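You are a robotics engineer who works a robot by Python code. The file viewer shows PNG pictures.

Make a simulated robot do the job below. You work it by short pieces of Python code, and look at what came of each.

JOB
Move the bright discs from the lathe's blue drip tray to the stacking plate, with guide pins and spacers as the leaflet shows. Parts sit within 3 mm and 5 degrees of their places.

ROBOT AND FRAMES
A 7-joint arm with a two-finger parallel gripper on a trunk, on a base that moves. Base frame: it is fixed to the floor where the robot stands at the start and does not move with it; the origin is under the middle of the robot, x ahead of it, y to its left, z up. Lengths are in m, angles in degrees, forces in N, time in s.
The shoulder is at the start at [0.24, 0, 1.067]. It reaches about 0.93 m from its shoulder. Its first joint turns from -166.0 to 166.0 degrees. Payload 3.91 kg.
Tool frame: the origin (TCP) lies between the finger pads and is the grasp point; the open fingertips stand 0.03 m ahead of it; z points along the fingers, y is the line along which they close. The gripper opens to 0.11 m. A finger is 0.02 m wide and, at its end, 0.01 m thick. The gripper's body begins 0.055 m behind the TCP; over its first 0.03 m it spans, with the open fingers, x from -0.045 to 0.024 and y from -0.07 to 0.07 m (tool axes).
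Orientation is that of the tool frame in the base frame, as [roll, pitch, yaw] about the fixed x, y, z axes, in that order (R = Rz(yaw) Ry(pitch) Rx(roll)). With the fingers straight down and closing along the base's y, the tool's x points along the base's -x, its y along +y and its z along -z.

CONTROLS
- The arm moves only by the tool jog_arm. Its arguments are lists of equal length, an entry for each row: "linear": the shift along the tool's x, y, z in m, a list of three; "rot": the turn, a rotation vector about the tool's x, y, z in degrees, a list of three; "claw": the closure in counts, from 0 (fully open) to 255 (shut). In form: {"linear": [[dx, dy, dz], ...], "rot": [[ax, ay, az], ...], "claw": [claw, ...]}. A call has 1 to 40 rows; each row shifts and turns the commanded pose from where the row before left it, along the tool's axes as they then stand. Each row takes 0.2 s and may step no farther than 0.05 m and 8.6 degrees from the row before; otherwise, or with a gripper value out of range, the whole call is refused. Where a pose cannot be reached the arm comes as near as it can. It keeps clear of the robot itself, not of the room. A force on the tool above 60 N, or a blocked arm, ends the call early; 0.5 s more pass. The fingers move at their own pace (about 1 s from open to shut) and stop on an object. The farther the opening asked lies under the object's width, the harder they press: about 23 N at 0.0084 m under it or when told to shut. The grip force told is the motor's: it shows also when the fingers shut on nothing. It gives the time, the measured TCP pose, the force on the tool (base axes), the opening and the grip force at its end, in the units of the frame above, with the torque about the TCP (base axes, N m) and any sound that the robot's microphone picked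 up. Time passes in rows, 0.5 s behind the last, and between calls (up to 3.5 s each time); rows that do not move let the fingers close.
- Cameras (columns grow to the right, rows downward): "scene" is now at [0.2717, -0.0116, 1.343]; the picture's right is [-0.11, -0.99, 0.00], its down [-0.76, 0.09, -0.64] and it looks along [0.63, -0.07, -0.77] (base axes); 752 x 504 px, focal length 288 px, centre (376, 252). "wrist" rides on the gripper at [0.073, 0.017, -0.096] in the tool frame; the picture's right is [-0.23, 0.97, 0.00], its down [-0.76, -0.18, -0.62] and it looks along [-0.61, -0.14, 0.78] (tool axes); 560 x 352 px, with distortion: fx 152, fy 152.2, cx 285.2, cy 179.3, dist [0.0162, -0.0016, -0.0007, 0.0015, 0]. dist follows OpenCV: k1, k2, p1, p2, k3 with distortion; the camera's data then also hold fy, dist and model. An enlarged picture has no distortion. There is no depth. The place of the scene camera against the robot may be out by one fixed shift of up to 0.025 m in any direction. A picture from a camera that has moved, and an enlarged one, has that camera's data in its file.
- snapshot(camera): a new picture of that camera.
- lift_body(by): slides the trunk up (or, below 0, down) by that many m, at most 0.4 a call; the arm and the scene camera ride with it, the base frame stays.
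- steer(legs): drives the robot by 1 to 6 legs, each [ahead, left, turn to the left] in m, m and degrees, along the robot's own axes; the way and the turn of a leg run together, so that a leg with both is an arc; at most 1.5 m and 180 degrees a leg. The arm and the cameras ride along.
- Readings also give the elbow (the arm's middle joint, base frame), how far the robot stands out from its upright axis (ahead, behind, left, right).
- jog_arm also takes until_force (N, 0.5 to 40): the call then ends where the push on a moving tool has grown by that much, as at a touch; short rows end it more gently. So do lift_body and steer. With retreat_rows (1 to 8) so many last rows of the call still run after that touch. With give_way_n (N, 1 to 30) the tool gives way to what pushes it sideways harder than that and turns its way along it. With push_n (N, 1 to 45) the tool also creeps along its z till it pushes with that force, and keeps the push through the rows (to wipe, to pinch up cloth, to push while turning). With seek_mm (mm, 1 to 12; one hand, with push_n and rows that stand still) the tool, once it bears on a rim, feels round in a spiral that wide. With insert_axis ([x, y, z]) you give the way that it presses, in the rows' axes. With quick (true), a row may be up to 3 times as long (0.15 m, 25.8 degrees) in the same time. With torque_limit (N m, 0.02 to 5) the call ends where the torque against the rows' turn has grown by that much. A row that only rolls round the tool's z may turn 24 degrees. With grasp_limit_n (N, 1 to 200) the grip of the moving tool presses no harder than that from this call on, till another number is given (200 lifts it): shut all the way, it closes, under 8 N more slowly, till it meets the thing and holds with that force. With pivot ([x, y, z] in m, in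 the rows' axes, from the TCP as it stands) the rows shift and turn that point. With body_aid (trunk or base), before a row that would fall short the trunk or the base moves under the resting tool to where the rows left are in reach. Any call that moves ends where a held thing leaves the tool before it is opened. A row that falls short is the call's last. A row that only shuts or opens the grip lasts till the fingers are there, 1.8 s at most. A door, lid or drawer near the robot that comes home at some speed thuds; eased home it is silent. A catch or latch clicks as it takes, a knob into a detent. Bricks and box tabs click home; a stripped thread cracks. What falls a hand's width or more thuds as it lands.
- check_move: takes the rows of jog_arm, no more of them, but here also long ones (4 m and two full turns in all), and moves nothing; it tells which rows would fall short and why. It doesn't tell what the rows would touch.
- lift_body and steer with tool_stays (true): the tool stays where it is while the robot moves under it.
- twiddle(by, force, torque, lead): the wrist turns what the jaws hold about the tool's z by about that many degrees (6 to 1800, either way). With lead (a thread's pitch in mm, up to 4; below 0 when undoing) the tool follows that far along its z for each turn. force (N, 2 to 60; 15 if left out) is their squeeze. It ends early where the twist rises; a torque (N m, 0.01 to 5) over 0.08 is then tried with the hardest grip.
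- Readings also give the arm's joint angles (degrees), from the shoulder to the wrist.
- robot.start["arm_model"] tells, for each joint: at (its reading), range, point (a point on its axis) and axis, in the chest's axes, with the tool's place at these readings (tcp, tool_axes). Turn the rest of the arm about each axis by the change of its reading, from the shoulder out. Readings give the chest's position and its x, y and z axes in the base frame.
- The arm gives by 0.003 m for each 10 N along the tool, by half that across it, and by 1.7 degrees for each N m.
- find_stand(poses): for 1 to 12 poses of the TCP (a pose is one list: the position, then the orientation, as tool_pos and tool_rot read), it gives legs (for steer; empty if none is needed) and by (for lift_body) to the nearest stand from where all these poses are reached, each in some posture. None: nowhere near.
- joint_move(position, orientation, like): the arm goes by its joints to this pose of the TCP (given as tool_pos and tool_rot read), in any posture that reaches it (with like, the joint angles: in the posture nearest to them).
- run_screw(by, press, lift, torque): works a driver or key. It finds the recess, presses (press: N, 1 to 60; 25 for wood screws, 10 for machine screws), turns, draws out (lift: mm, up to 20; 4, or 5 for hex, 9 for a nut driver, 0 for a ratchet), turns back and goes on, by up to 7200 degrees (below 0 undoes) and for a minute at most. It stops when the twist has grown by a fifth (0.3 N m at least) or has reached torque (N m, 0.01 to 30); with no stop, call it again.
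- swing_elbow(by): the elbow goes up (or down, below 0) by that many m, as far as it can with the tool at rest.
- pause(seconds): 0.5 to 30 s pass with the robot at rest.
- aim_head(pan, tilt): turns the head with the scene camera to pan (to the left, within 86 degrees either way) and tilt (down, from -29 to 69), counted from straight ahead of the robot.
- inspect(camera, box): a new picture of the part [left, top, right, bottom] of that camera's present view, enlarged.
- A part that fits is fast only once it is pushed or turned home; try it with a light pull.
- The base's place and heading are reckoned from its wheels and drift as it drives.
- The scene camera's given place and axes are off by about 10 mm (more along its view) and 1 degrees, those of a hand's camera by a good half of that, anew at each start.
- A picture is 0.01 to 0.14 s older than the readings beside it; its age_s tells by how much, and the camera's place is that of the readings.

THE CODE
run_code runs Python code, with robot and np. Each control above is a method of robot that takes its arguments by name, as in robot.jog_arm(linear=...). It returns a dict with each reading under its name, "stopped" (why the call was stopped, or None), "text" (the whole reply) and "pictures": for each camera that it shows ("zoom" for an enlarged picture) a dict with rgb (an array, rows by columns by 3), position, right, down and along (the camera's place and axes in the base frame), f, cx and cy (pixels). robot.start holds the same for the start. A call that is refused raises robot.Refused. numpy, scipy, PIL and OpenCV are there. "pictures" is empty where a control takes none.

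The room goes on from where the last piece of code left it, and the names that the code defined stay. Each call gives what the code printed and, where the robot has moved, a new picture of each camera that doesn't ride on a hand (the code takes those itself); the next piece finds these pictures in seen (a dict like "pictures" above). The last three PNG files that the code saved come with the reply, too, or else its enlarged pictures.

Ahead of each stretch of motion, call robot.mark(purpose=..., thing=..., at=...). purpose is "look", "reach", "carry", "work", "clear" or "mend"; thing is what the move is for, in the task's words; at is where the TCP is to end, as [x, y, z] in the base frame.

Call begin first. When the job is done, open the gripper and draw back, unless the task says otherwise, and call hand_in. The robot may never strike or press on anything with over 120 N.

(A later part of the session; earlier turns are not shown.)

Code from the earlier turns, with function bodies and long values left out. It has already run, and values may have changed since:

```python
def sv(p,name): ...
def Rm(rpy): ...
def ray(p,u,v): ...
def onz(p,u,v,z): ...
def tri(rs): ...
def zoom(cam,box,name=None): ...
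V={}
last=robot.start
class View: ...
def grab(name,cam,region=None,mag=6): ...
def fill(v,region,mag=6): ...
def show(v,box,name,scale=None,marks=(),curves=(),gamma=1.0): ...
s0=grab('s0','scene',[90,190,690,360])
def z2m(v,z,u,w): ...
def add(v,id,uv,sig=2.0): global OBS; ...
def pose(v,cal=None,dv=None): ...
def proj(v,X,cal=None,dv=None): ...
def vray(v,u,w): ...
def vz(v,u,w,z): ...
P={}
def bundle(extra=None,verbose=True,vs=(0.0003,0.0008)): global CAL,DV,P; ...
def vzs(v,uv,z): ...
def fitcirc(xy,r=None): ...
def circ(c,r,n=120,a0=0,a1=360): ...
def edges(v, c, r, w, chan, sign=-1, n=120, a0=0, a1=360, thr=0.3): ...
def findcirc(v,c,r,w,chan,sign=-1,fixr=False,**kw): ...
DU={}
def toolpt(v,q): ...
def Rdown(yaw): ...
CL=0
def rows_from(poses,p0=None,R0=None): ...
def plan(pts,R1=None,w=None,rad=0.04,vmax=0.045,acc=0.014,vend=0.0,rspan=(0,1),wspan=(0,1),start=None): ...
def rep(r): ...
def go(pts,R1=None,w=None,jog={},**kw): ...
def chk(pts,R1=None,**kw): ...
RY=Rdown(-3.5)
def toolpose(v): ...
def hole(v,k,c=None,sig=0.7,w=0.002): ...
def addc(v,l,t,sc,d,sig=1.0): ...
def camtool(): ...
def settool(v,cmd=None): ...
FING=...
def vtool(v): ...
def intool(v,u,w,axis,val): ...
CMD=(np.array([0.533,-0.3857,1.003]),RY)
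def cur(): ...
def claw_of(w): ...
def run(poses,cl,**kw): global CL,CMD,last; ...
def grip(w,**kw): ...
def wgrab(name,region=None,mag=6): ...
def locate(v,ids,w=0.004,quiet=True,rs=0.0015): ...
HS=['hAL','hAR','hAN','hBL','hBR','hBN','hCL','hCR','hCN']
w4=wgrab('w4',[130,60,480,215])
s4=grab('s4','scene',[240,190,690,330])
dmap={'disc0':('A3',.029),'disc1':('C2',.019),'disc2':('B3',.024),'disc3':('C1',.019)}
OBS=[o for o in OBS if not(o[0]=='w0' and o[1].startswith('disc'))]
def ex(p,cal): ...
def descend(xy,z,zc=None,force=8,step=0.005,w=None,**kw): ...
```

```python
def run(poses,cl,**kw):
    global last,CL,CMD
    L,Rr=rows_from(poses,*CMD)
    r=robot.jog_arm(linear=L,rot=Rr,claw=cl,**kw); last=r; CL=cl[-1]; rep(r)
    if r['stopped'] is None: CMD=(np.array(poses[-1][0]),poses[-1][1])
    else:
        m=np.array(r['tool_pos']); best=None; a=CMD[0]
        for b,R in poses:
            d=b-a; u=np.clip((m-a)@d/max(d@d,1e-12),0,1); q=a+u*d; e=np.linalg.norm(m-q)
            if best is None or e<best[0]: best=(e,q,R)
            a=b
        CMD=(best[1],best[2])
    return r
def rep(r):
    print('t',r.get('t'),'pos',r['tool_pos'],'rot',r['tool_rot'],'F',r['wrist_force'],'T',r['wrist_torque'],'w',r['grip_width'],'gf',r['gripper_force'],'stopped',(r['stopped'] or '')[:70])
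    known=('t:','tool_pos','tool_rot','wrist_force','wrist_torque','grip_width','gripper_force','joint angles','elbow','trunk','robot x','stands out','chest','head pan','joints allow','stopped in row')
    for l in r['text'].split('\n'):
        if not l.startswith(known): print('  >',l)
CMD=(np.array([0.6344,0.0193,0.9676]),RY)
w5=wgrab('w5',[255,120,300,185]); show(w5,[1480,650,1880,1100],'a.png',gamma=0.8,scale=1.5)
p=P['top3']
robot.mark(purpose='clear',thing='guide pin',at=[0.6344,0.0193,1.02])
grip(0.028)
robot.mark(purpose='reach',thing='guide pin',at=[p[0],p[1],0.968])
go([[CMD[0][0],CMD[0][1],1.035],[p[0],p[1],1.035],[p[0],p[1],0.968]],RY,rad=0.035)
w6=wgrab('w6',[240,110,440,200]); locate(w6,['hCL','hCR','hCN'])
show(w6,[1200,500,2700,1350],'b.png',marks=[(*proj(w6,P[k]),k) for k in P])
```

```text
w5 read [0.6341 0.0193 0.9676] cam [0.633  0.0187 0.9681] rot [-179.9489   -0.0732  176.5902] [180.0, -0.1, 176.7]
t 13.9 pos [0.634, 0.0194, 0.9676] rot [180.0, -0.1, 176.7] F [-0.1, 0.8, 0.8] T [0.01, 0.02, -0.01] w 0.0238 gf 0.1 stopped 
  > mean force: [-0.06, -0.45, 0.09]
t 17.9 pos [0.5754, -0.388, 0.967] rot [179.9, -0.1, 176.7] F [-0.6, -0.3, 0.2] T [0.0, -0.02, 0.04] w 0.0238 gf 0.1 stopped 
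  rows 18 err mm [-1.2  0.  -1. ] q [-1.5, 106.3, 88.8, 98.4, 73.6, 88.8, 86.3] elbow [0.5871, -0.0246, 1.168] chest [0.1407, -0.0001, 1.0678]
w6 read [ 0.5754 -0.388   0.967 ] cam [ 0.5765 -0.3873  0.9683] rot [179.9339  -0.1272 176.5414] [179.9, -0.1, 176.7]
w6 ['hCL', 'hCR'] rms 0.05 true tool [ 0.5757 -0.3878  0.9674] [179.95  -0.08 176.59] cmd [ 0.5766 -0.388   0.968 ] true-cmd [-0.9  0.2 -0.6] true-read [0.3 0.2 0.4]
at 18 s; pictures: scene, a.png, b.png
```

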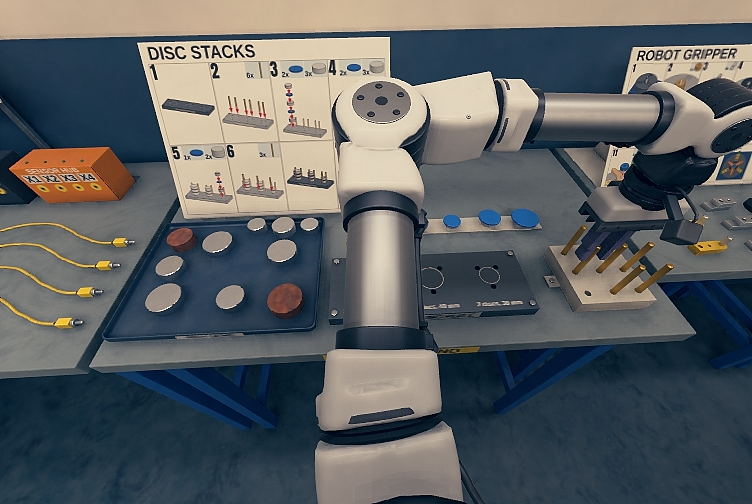

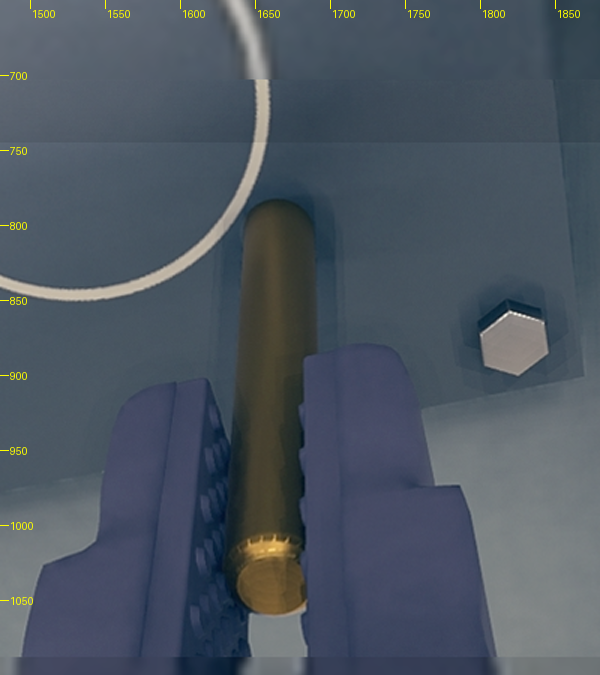

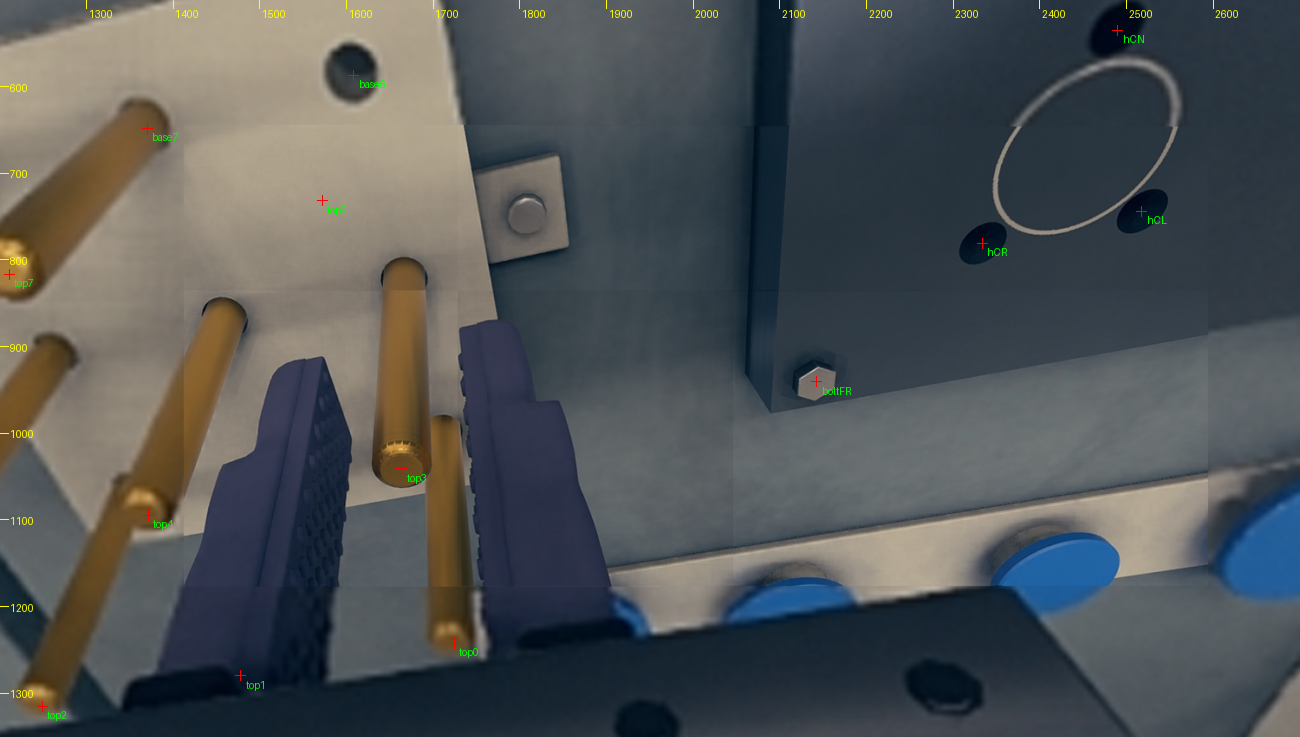

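```python
def claw_of(w): return int(np.clip(round(255*(1-w/0.110)),0,255))
def pinend(v,z,guess):
    o,_=pose(v); a=np.degrees(np.arctan2(o[1]-guess[1],o[0]-guess[0]))
    c,r,e,uv=findcirc(v,[guess[0],guess[1],z],0.005,0.003,[1,0.3,-1],-1,fixr=True,a0=a-85,a1=a+85,n=60)
    return c,r,e,uv
for z in (0.898,0.899,0.900): print(pinend(w4,z,[0.6335,0.0184])[:3],pinend(s4,z,[0.6335,0.0184])[:3])
grip(0)
h=P['hAR']
robot.mark(purpose='carry',thing='guide pin',at=[h[0],h[1],0.968])
go([[CMD[0][0],CMD[0][1],1.04],[h[0],h[1],1.04],[h[0],h[1],1.003]],RY,rad=[0.032,0.035])
def overhole(name,k,ids,gz):
    v=wgrab(name); 
    uv=proj(v,np.array([P[i] for i in ids+[k]])); 
    ok=[i for i,q in zip(ids,uv) if 300<q[0]<3000 and 150<q[1]<1200]
    uv=proj(v,np.array([P[i] for i in ok+[k]]))/6
    fill(v,[uv[:,0].min()-10,uv[:,1].min()-10,uv[:,0].max()+10,max(uv[:,1].max()+10,180)])
    tp,tR=locate(v,ok)
    c,r,e,uv=pinend(v,tp[2]-gz-0.0985,tp[:2])
    print('pin end',c,'r',round(r*1000,2),'e',round(e*1000,3),'hole-pin mm',((P[k]-c)*1000).round(2))
    q=proj(v,P[k]); show(v,[q[0]-250,q[1]-120,q[0]+250,1100],'a.png',curves=[uv,proj(v,circ(P[k],0.00522))],gamma=0.8,scale=2)
    return (P[k]-c)[:2]
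d=overhole('w7','hAR',['hAN','hBL','hBR','hBN','hCL','hCN'],0.9674-0.9617)
```

```text
(array([0.6341, 0.0181, 0.898 ]), np.float64(0.005000000000516411), np.float64(2.6495187829695885e-05)) (array([0.6164, 0.0205, 0.898 ]), np.float64(0.005), np.float64(0.0008788637951591613))
(array([0.6337, 0.0182, 0.899 ]), np.float64(0.005000000000003585), np.float64(2.536854892348523e-05)) (array([0.6342, 0.0182, 0.899 ]), np.float64(0.005000000033705879), np.float64(4.9224353984820245e-05))
(array([0.6334, 0.0183, 0.9   ]), np.float64(0.004999998551163186), np.float64(2.4542222568919685e-05)) (array([0.6335, 0.0182, 0.9   ]), np.float64(0.00499999992955759), np.float64(5.010551569349132e-05))
t 18.9 pos [0.5754, -0.388, 0.9671] rot [180.0, -0.1, 176.7] F [-0.7, -0.2, 0.1] T [-0.02, -0.01, 0.0] w 0.0092 gf 23.2 stopped 
  > mean force: [-0.17, -0.03, 0.09]
t 22.4 pos [0.6318, -0.0296, 1.0024] rot [180.0, -0.1, 176.7] F [-0.2, 0.4, -1.3] T [0.01, 0.0, 0.01] w 0.0092 gf 23.2 stopped 
  rows 16 err mm [ 0.5  0.4 -0.6] q [-58.3, 102.1, 74.0, 120.9, 71.3, 97.2, 117.8] elbow [0.454, 0.2815, 1.1508] chest [0.1398, -0.0002, 1.0659]
w7 read [ 0.6318 -0.0296  1.0024] cam [ 0.6313 -0.03    1.0024] rot [-179.9847   -0.0892  176.4617] [180.0, -0.1, 176.7]
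w7 ['hAN', 'hBL', 'hBR', 'hBN', 'hCL', 'hCN'] rms 0.09 true tool [ 0.6318 -0.0292  1.0023] [179.99  -0.06 176.62] cmd [ 0.6313 -0.03    1.003 ] true-cmd [ 0.5  0.8 -0.7] true-read [-0.   0.4 -0.1]
pin end [ 0.6325 -0.0297  0.8981] r 5.0 e 0.025 hole-pin mm [ -1.24  -0.24 -17.92]
at 22 s; pictures: scene, a.png
```

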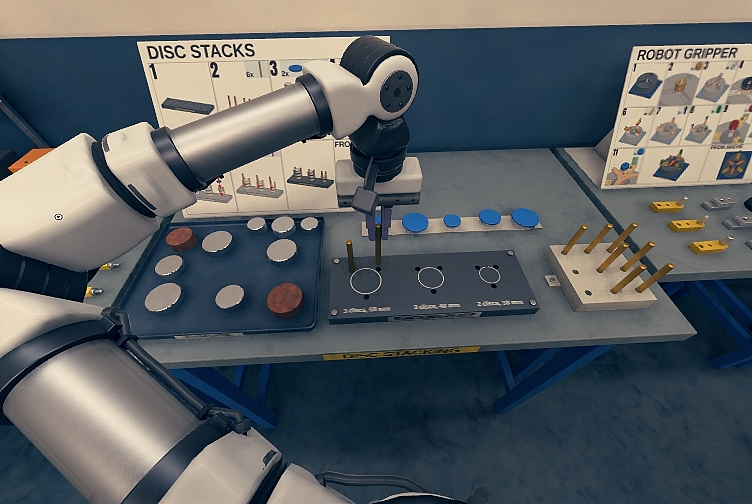

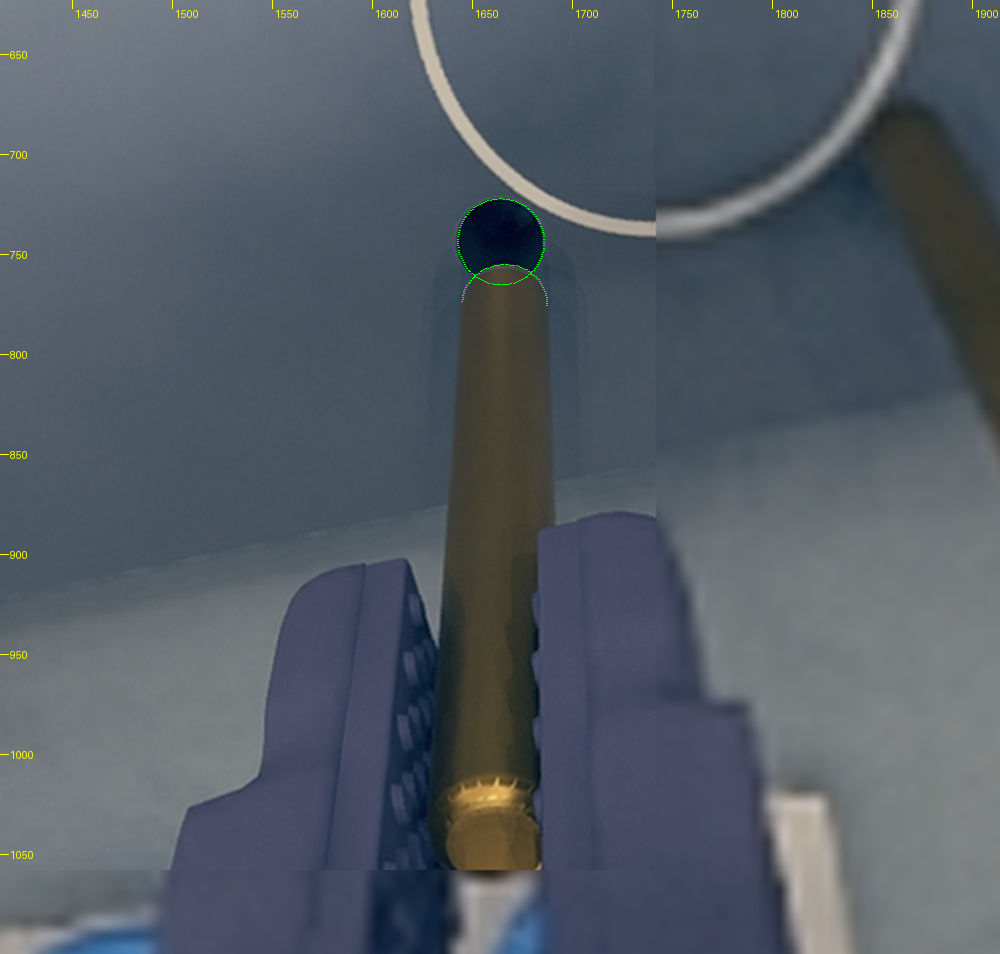

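```python
def insert(d,zexp=0.9672):
    r=descend(CMD[0][:2]+np.array(d),zexp-0.003,force=8)
    ok=abs(r['tool_pos'][2]-zexp)<0.002
    print('inserted' if ok else 'NOT HOME'); return ok
def nextpin(k,zg=0.968,w=0.026,off=(0.0005,0)):
    p=P[k][:2]+np.array(off)
    robot.mark(purpose='clear',thing='guide pin',at=[CMD[0][0],CMD[0][1],1.02])
    grip(w)
    robot.mark(purpose='reach',thing='guide pin',at=[p[0],p[1],zg])
    go([[CMD[0][0],CMD[0][1],1.035],[p[0],p[1],1.035],[p[0],p[1],zg]],RY,rad=0.035)
if insert([-0.0009,-0.0003]):
    nextpin('top0')
    w8=wgrab('w8',[255,120,300,185]); fill(w8,[340,40,440,130]); tp,_=locate(w8,['hCL','hCR'])
    show(w8,[1200,300,2700,1350],'b.png',marks=[(*proj(w8,P[k]),k) for k in P])
```

```text
t 24.3 pos [0.6295, -0.0304, 0.9658] rot [179.9, 0.1, 176.7] F [0.1, 0.6, 5.0] T [0.09, -0.1, -0.04] w 0.0092 gf 23.1 stopped 
inserted
t 25.5 pos [0.6295, -0.0304, 0.9658] rot [179.9, 0.0, 176.7] F [0.4, 0.2, 0.2] T [-0.01, -0.02, 0.0] w 0.0263 gf 0.1 stopped 
  > mean force: [0.15, 0.08, 0.11]
t 29.3 pos [0.6206, -0.3914, 0.9649] rot [179.9, 0.0, 176.7] F [-0.3, 0.3, -0.1] T [0.01, -0.02, 0.0] w 0.0263 gf 0.0 stopped 
  rows 17 err mm [-1.6 -0.6 -3.1] q [-0.6, 106.2, 90.8, 90.6, 73.8, 89.2, 93.5] elbow [0.5877, -0.0344, 1.1677] chest [0.1404, 0.0018, 1.0669]
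w8 read [ 0.6206 -0.3914  0.9649] cam [ 0.6221 -0.3914  0.9667] rot [179.9673   0.036  176.6498] [179.9, 0.0, 176.7]
w8 ['hCR'] rms 0.01 true tool [ 0.6217 -0.3911  0.9666] [179.95   0.02 176.61] cmd [ 0.6222 -0.3908  0.968 ] true-cmd [-0.5 -0.2 -1.4] true-read [1.1 0.3 1.7]
at 29 s; pictures: scene, b.png
```

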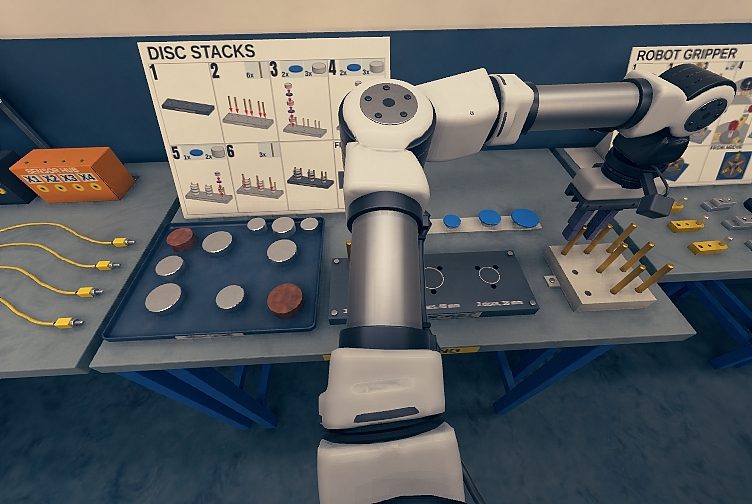

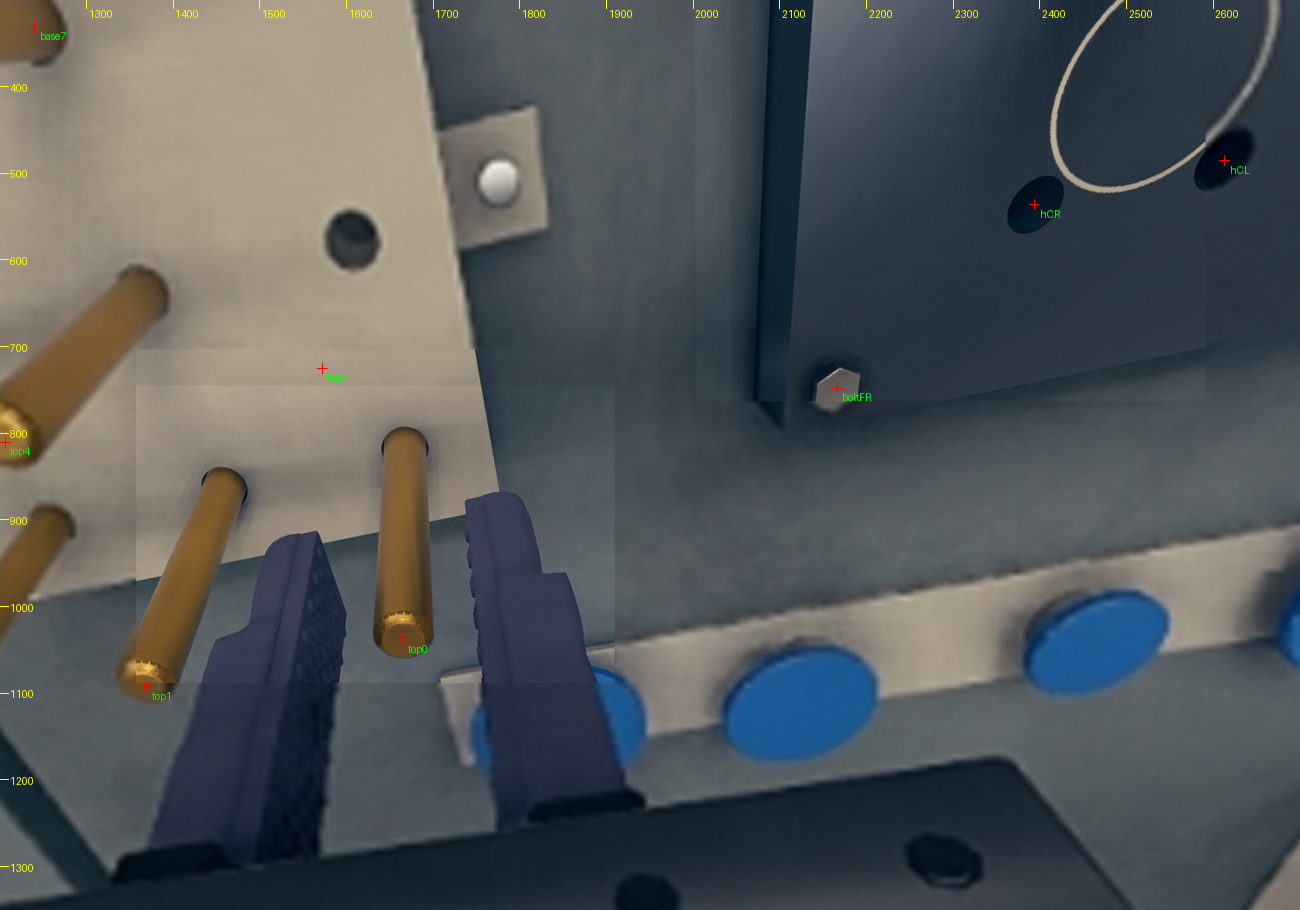

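```python
def overhole(name,k,ids,gz):
    v=wgrab(name); 
    uv=proj(v,np.array([P[i] for i in ids+[k]])); 
    ok=[i for i,q in zip(ids,uv) if 300<q[0]<3000 and 150<q[1]<1200]
    uv=proj(v,np.array([P[i] for i in ok+[k]]))/6
    fill(v,[uv[:,0].min()-10,uv[:,1].min()-10,uv[:,0].max()+10,max(uv[:,1].max()+10,184)])
    tp,tR=locate(v,ok)
    c,r,e,uv=pinend(v,tp[2]-gz-0.0977,tp[:2])
    print('pin end',c,'r',round(r*1000,2),'e',round(e*1000,3),'hole-pin mm',((P[k]-c)*1000).round(2),'px',proj(v,c))
    q=proj(v,P[k]); show(v,[q[0]-250,q[1]-120,q[0]+250,1100],'a.png',curves=[uv,proj(v,circ(P[k],0.00522))],gamma=0.8,scale=1.5)
    rebase(tp)
    return (P[k]-c)[:2]
def rebase(tp):
    global CMD
    CMD=(np.array(tp,float),CMD[1])
def carrypin(k,via=None,zt=1.04,zh=1.001,off=(-0.0004,0)):
    grip(0); h=P[k][:2]+np.array(off)
    robot.mark(purpose='carry',thing='guide pin',at=[h[0],h[1],0.967])
    pts=[[CMD[0][0],CMD[0][1],zt]]+([[*via,zt]] if via else [])+[[h[0],h[1],zt],[h[0],h[1],zh]]
    go(pts,RY,rad=0.032)
rebase(tp); gz=tp[2]-0.9617
carrypin('hBL')
d=overhole('w9','hBL',['hAN','hBR','hBN','hCL','hCN','hCR'],gz)
```

```text
t 30.3 pos [0.6205, -0.3914, 0.965] rot [179.9, 0.0, 176.7] F [0.3, -0.2, -0.1] T [0.03, 0.0, 0.03] w 0.0092 gf 22.8 stopped 
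  > mean force: [-0.1, -0.22, 0.14]
t 33.6 pos [0.6219, -0.1047, 1.0012] rot [179.9, 0.0, 176.7] F [0.5, 0.6, -1.0] T [-0.01, -0.01, -0.05] w 0.0092 gf 23.1 stopped 
  rows 15 err mm [-0.8 -0.7  0.2] q [-47.7, 105.1, 75.7, 120.0, 69.8, 94.5, 108.3] elbow [0.4968, 0.2315, 1.1655] chest [0.1398, 0.0001, 1.0645]
w9 read [ 0.6219 -0.1047  1.0012] cam [ 0.6224 -0.1041  1.0016] rot [179.8835  -0.0384 176.492 ] [179.9, 0.0, 176.7]
w9 ['hAN', 'hBR', 'hBN', 'hCL', 'hCN', 'hCR'] rms 0.07 true tool [ 0.6229 -0.1039  1.001 ] [179.92  -0.01 176.63] cmd [ 0.6227 -0.104   1.001 ] true-cmd [0.2 0.2 0. ] true-read [ 1.   0.8 -0.2]
pin end [ 0.6227 -0.104   0.8984] r 5.0 e 0.025 hole-pin mm [  0.38  -0.02 -18.18] px [1665.8079  775.06  ]
at 34 s; pictures: scene, a.png
```

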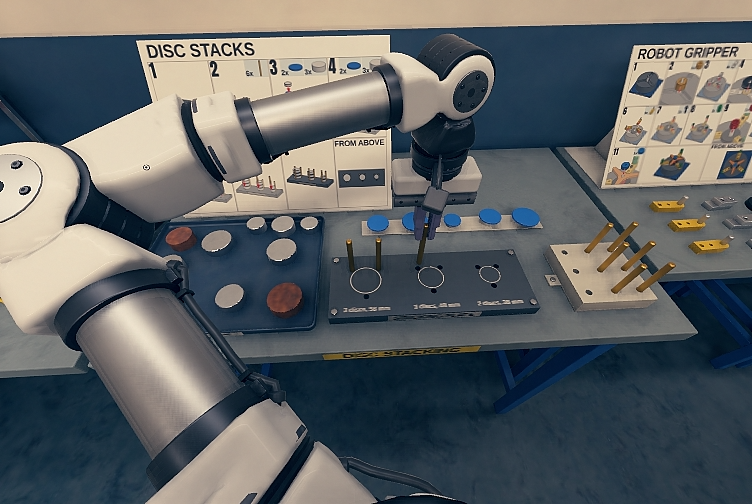

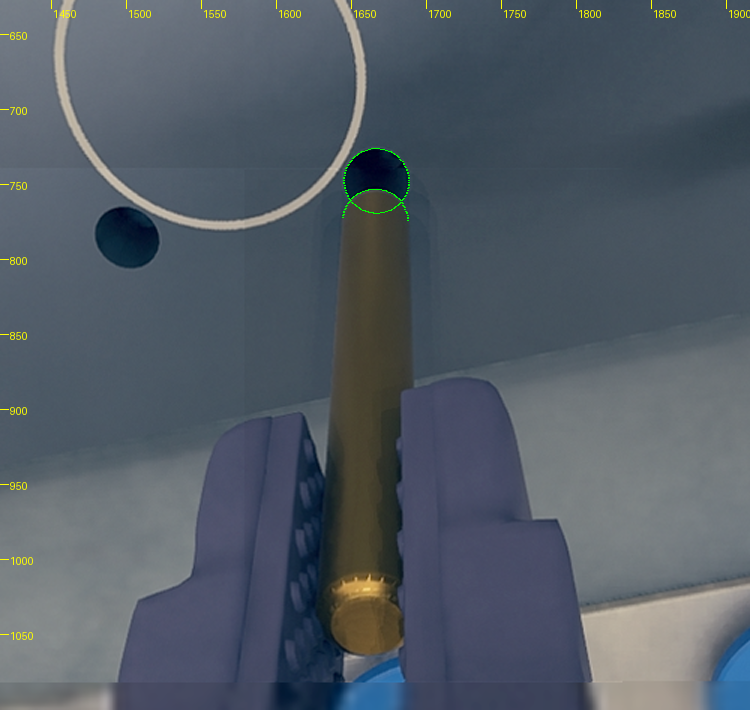

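```python
def insert(d,gz):
    zexp=0.9614+gz
    r=descend(CMD[0][:2]+np.array(d),zexp-0.003,force=5)
    ok=abs(r['tool_pos'][2]-zexp)<0.0025
    print('inserted' if ok else 'NOT HOME',round(zexp,4)); return ok
def atpin(name,k,ids=('hCL','hCR','hCN'),fn='b.png'):
    v=wgrab(name,[255,120,300,185]); uv=proj(v,np.array([P[i] for i in ids]))/6
    ids=[i for i,q in zip(ids,uv) if q[1]>25 and q[0]<520]; uv=proj(v,np.array([P[i] for i in ids]))/6
    fill(v,[uv[:,0].min()-10,uv[:,1].min()-10,uv[:,0].max()+10,uv[:,1].max()+10]); tp,tR=locate(v,ids)
    rebase(tp); show(v,[1400,700,1950,1150],fn,marks=[(*proj(v,P[k]),k)],scale=1.2)
    e=(P[k]-tp)@tR; print('pin top in tool',(e*1000).round(1)); return e
if insert(d,gz):
    nextpin('top7'); e=atpin('w10','top7'); gz=e[2]
    if abs(e[1])<0.0012 and abs(e[0])<0.002:
        carrypin('hBR'); d=overhole('w11','hBR',['hAN','hBN','hCL','hCN','hCR'],gz)
```

```text
t 36.0 pos [0.6217, -0.1039, 0.9655] rot [179.9, 0.0, 176.7] F [0.1, -0.9, -0.4] T [0.03, 0.0, 0.02] w 0.0092 gf 23.0 stopped stopped in row 8: the force on the tool changed by as much as was aske
inserted 0.9663
t 36.8 pos [0.6217, -0.1039, 0.9655] rot [179.9, 0.0, 176.7] F [0.1, -0.5, -0.5] T [0.03, 0.03, -0.03] w 0.0262 gf 0.2 stopped 
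  > mean force: [0.29, 0.06, -0.14]
t 40.6 pos [0.5308, -0.4295, 0.9674] rot [179.9, 0.0, 176.7] F [0.7, -0.3, 0.3] T [0.03, 0.01, -0.01] w 0.0262 gf 0.1 stopped 
  rows 17 err mm [ 1.5  0.5 -0.6] q [6.1, 107.3, 89.4, 97.0, 72.7, 88.6, 80.3] elbow [0.5782, -0.0725, 1.1725] chest [0.1398, 0.0001, 1.0648]
w10 read [ 0.5308 -0.4295  0.9674] cam [ 0.5304 -0.4291  0.9689] rot [179.9106   0.0137 176.5844] [179.9, 0.0, 176.7]
w10 ['hCL', 'hCR', 'hCN'] rms 0.1 true tool [ 0.53   -0.4293  0.9684] [179.92   0.03 176.62] cmd [ 0.5293 -0.43    0.968 ] true-cmd [0.6 0.7 0.4] true-read [-0.8  0.2  1. ]
pin top in tool [ 1.1 -0.7  6.7]
t 41.4 pos [0.5288, -0.4294, 0.9678] rot [179.9, 0.0, 176.7] F [0.7, -0.1, 0.8] T [-0.03, 0.04, -0.01] w 0.0089 gf 23.2 stopped 
  > mean force: [-0.06, -0.24, 0.4]
t 44.8 pos [0.6183, -0.1475, 1.0006] rot [179.8, 0.0, 176.7] F [-0.2, -1.0, -0.8] T [-0.01, 0.01, 0.0] w 0.0089 gf 23.3 stopped 
  rows 15 err mm [-1.7 -1.4 -0.4] q [-40.3, 103.0, 75.3, 118.4, 71.5, 96.5, 102.4] elbow [0.5246, 0.198, 1.1578] chest [0.1393, -0.0007, 1.0655]
w11 read [ 0.6183 -0.1475  1.0006] cam [ 0.6192 -0.1453  1.0023] rot [179.8905   0.04   176.6533] [179.8, 0.0, 176.7]
w11 ['hAN', 'hBN', 'hCL', 'hCN', 'hCR'] rms 0.07 true tool [ 0.6184 -0.1459  1.0009] [179.87  -0.   176.66] cmd [ 0.62   -0.1461  1.001 ] true-cmd [-1.6  0.2 -0.1] true-read [0.1 1.6 0.3]
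pin end [ 0.6173 -0.1459  0.8966] r 5.0 e 0.03 hole-pin mm [  3.07  -0.19 -16.33] px [1664.9449  768.1826]
at 45 s; pictures: scene, b.png, a.png
```

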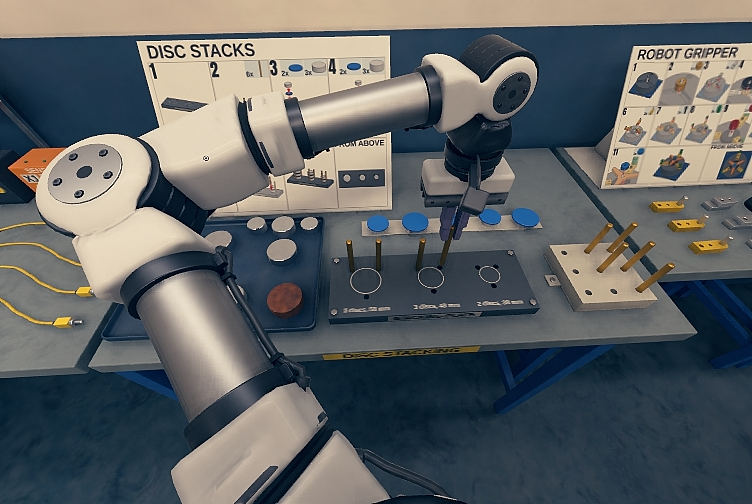

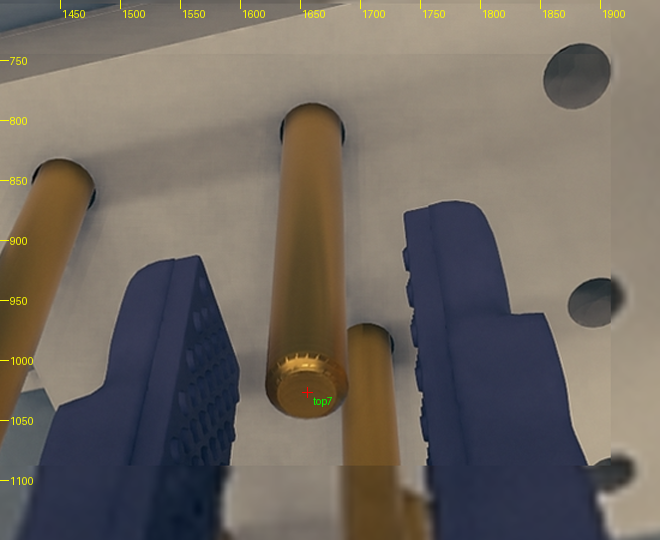

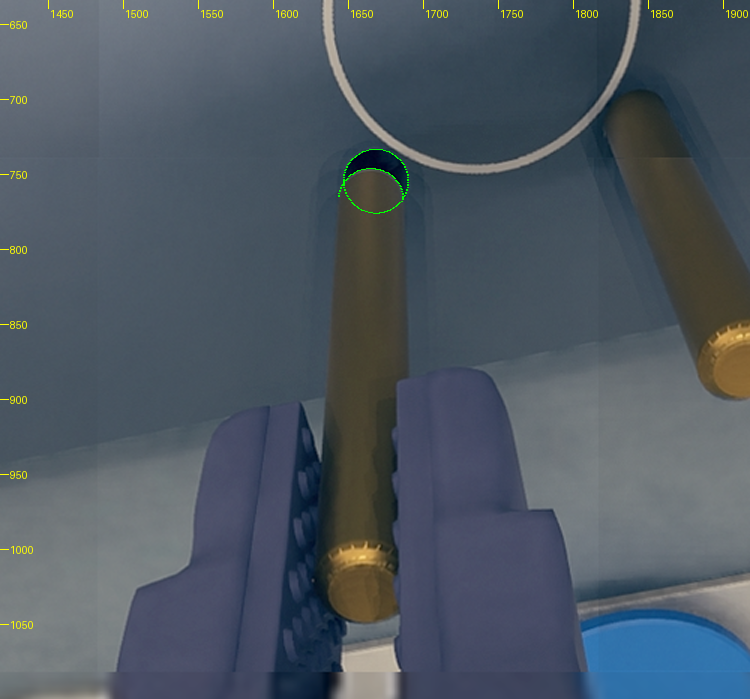

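```python
if insert(d,gz):
    nextpin('top4',off=(0,0)); e=atpin('w12','top4'); gz=e[2]
    if abs(e[1])<0.0012 and abs(e[0])<0.002:
        carrypin('hCL',off=(0.0003,0)); d=overhole('w13','hCL',['hAN','hBN','hCN','hCR'],gz)
```

```text
t 47.1 pos [0.6214, -0.1468, 0.9685] rot [179.9, 0.1, 176.7] F [0.2, 0.7, 0.5] T [0.0, -0.01, -0.01] w 0.0089 gf 22.6 stopped stopped in row 8: the force on the tool changed by as much as was aske
inserted 0.9681
t 47.9 pos [0.6214, -0.1468, 0.9685] rot [179.8, 0.1, 176.7] F [-0.5, 1.0, -0.4] T [0.01, -0.01, -0.03] w 0.0257 gf 0.1 stopped 
  > mean force: [-0.05, 0.2, 0.25]
t 51.6 pos [0.5743, -0.4349, 0.9682] rot [179.8, 0.1, 176.8] F [-0.3, -0.9, -0.6] T [0.04, 0.01, -0.01] w 0.0257 gf 0.0 stopped 
  rows 16 err mm [ 0.4 -2.   0.2] q [6.3, 104.9, 89.1, 90.0, 75.2, 91.0, 86.7] elbow [0.5809, -0.0721, 1.1559] chest [0.1392, -0.0007, 1.0655]
w12 read [ 0.5743 -0.4349  0.9682] cam [ 0.5751 -0.4343  0.9682] rot [179.892    0.0485 176.6767] [179.8, 0.1, 176.8]
w12 ['hCL', 'hCR', 'hCN'] rms 0.07 true tool [ 0.5753 -0.4339  0.9681] [179.89   0.08 176.66] cmd [ 0.5739 -0.4329  0.968 ] true-cmd [ 1.5 -1.   0.1] true-read [ 1.   1.  -0.1]
pin top in tool [1.5 0.9 6.5]
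t 52.6 pos [0.5744, -0.4347, 0.9679] rot [179.8, 0.1, 176.7] F [0.3, 0.4, -0.3] T [0.02, 0.02, 0.0] w 0.0089 gf 23.1 stopped 
  > mean force: [0.15, 0.01, 0.01]
t 55.8 pos [0.6121, -0.2169, 1.0006] rot [179.9, 0.1, 176.8] F [0.3, -0.4, -1.0] T [0.03, 0.03, 0.01] w 0.0089 gf 23.0 stopped 
  rows 14 err mm [-0.6  0.3 -0.4] q [-29.1, 104.7, 77.8, 113.8, 71.7, 95.0, 96.2] elbow [0.5595, 0.1389, 1.1652] chest [0.1392, -0.0007, 1.066]
w13 read [ 0.6121 -0.2169  1.0006] cam [ 0.6121 -0.2175  1.0023] rot [179.9342   0.0734 176.533 ] [179.9, 0.1, 176.8]
w13 ['hAN', 'hBN', 'hCN', 'hCR'] rms 0.08 true tool [ 0.6126 -0.2164  1.0013] [179.91   0.06 176.67] cmd [ 0.6127 -0.2172  1.001 ] true-cmd [-0.1  0.8  0.3] true-read [0.5 0.5 0.7]
pin end [ 0.6107 -0.2164  0.8971] r 5.0 e 0.026 hole-pin mm [  1.78  -0.84 -16.85] px [1664.1244  764.3584]
at 56 s; pictures: scene, b.png, a.png
```

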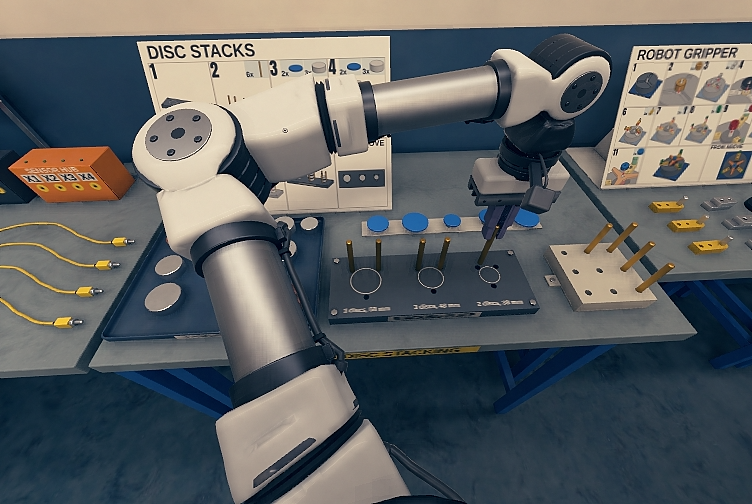

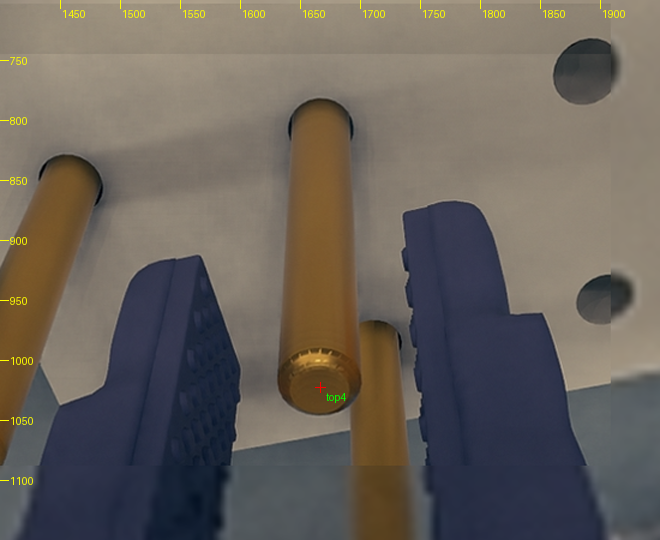

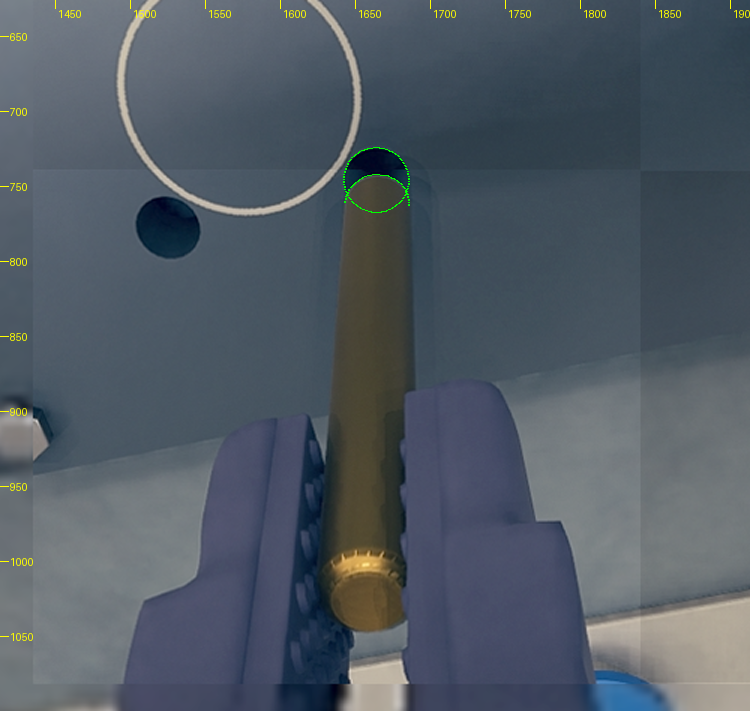

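```python
if insert(d,gz):
    nextpin('top1',off=(-0.0004,0)); e=atpin('w14','top1'); gz=e[2]
    if abs(e[1])<0.0012 and abs(e[0])<0.002:
        carrypin('hCR',off=(e[0],0)); d=overhole('w15','hCR',['hAN','hBN','hCN'],gz)
```

```text
t 58.2 pos [0.6129, -0.2173, 0.9674] rot [179.8, 0.2, 176.8] F [1.8, 0.5, 0.4] T [0.0, -0.06, 0.0] w 0.0089 gf 22.7 stopped stopped in row 8: the force on the tool changed by as much as was aske
inserted 0.9679
t 58.9 pos [0.6128, -0.2168, 0.9672] rot [179.8, 0.0, 176.6] F [0.7, -0.6, -0.4] T [-0.03, 0.02, -0.01] w 0.0256 gf 0.0 stopped 
  > mean force: [0.81, -0.12, 0.35]
t 62.3 pos [0.6173, -0.4356, 0.9675] rot [179.7, 0.0, 176.7] F [0.5, 0.4, 0.0] T [0.01, 0.02, -0.03] w 0.0256 gf 0.1 stopped 
  rows 15 err mm [-1.1  0.1 -0.5] q [7.0, 103.5, 89.3, 82.6, 76.6, 92.6, 93.3] elbow [0.583, -0.0773, 1.1499] chest [0.1392, -0.0007, 1.066]
w14 read [ 0.6173 -0.4356  0.9675] cam [ 0.6163 -0.4352  0.9688] rot [179.8272  -0.2679 176.5861] [179.7, 0.0, 176.7]
w14 ['hCR'] rms 0.0 true tool [ 0.6176 -0.4355  0.9679] [179.84  -0.09 176.6 ] cmd [ 0.6184 -0.4357  0.968 ] true-cmd [-0.8  0.2 -0.1] true-read [0.3 0.1 0.4]
pin top in tool [-1.3 -0.2  6.3]
t 63.3 pos [0.6173, -0.4357, 0.9675] rot [179.8, 0.0, 176.7] F [0.3, -0.3, -0.1] T [-0.01, -0.05, 0.0] w 0.0087 gf 23.1 stopped 
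  > mean force: [0.34, 0.02, 0.12]
t 66.4 pos [0.6097, -0.2533, 1.0006] rot [179.8, -0.1, 176.7] F [0.1, 0.0, 1.0] T [-0.03, -0.01, -0.01] w 0.0087 gf 22.9 stopped 
  rows 14 err mm [ 0.6 -1.1 -0.4] q [-23.0, 105.3, 79.4, 110.1, 71.8, 94.6, 94.0] elbow [0.5727, 0.1013, 1.1688] chest [0.1402, 0.0002, 1.066]
w15 read [ 0.6097 -0.2533  1.0006] cam [ 0.6102 -0.2548  1.0014] rot [179.9113  -0.263  176.6792] [179.8, -0.1, 176.7]
w15 ['hCN'] rms 0.02 true tool [ 0.6102 -0.2529  1.001 ] [179.9   -0.11 176.63] cmd [ 0.6091 -0.2522  1.001 ] true-cmd [ 1.1 -0.7 -0. ] true-read [0.5 0.4 0.4]
pin end [ 0.6109 -0.2529  0.897 ] r 5.0 e 0.028 hole-pin mm [ -0.6    0.69 -16.75] px [1667.5516  777.2348]
at 66 s; pictures: scene, b.png, a.png
```

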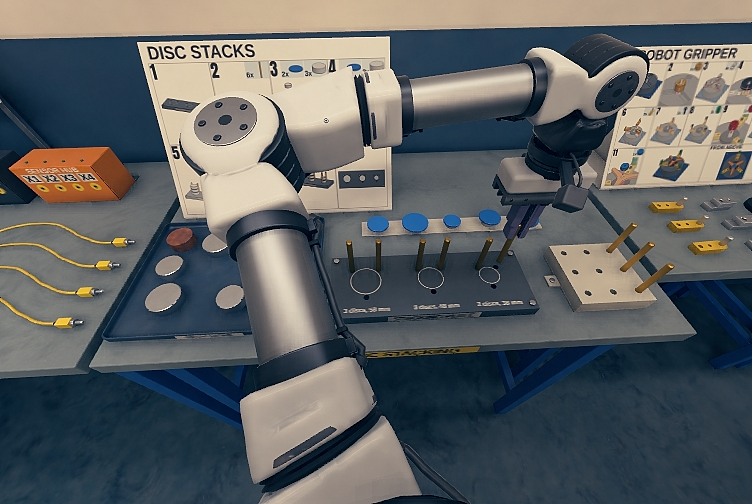

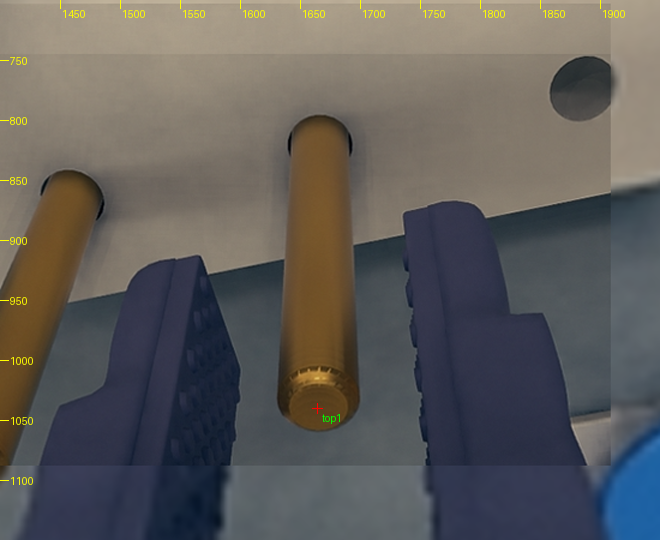

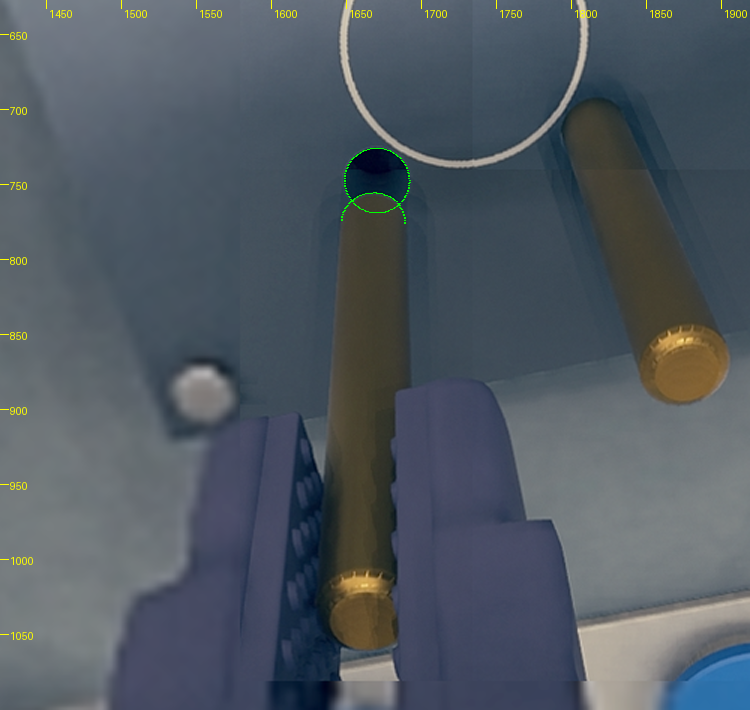

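```python
ok=insert(d,gz)
RING={}
for n,r in (('A',.029),('B',.024),('C',.019)):
    x,e=fitcirc(np.array([P['h'+n+s][:2] for s in 'LRN']))
    c=np.array([x[0],x[1],P['hAL'][2]])
    o=findcirc(s4,c,r+0.0005,0.0015,[1,0,0],-1); i=findcirc(s4,c,r-0.0005,0.0015,[1,0,0],1)
    RING[n]=c; print(n,'pin circle',x,'ring outer',o[0],round(o[1]*1000,2),'inner',round(i[1]*1000,2),[np.degrees(np.arctan2(*(P['h'+n+s]-c)[1::-1])).round(1) for s in 'LRN'])
DISC={}
cu=[]
for k,uv in DU.items():
    x,e=fitcirc(vzs(s0,uv,0.8812)[:,:2]); DISC[k]=np.array([x[0],x[1],0.8812]); print(k,x,round(x[2]*2000,2))
# disc height from the lower edge
for k in ['A1','B1','A3']:
    r={'A':.029,'B':.024,'C':.019}[k[0]]
    for z in (0.8612,0.8642,0.8672): cu.append(proj(s0,circ([*DISC[k][:2],z],r,n=60,a0=130,a1=290)))
show(s0,[850,1650,1550,1950],'a.png',curves=cu,gamma=0.5)
# spacers
sc=1400/1300; SP={}
for k,(a,b) in {'S0':(295,177),'S1':(503,169),'S2':(709,160),'S3':(919,140),'S4':(1116,143)}.items(): SP[k]=(1950+a*sc,1150+b*sc)
show(s4,[2150,1220,2850,1450],'b.png'); show(w4,[650,1050,1750,1350],'c.png')
```

```text
t 68.8 pos [0.6078, -0.2527, 0.9669] rot [179.7, 0.2, 176.8] F [0.5, -0.9, 0.8] T [0.0, -0.04, -0.01] w 0.0087 gf 22.8 stopped stopped in row 8: the force on the tool changed by as much as was aske
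inserted 0.9677
A pin circle [ 0.6082 -0.0039  0.0348] ring outer [ 0.6083 -0.0039  0.8802] 28.57 inner 26.86 [np.float64(41.5), np.float64(-48.5), np.float64(176.4)]
B pin circle [ 0.6007 -0.1237  0.0298] ring outer [ 0.6009 -0.1238  0.8802] 23.72 inner 22.35 [np.float64(41.3), np.float64(-48.6), np.float64(176.5)]
C pin circle [ 0.5938 -0.2336  0.0248] ring outer [ 0.5941 -0.2338  0.8802] 18.73 inner 17.68 [np.float64(41.5), np.float64(-48.5), np.float64(176.3)]
A1 [0.6164 0.3548 0.029 ] 57.99
A2 [0.7414 0.2912 0.029 ] 58.09
A3 [0.7014 0.1565 0.029 ] 58.01
B1 [0.6032 0.2376 0.0239] 47.88
B2 [0.6887 0.3688 0.024 ] 48.07
B3 [0.775  0.1607 0.024 ] 48.1
C1 [0.7843 0.2188 0.0191] 38.15
C2 [0.7705 0.104  0.019 ] 38.09
at 69 s; pictures: scene, a.png, b.png, c.png
```

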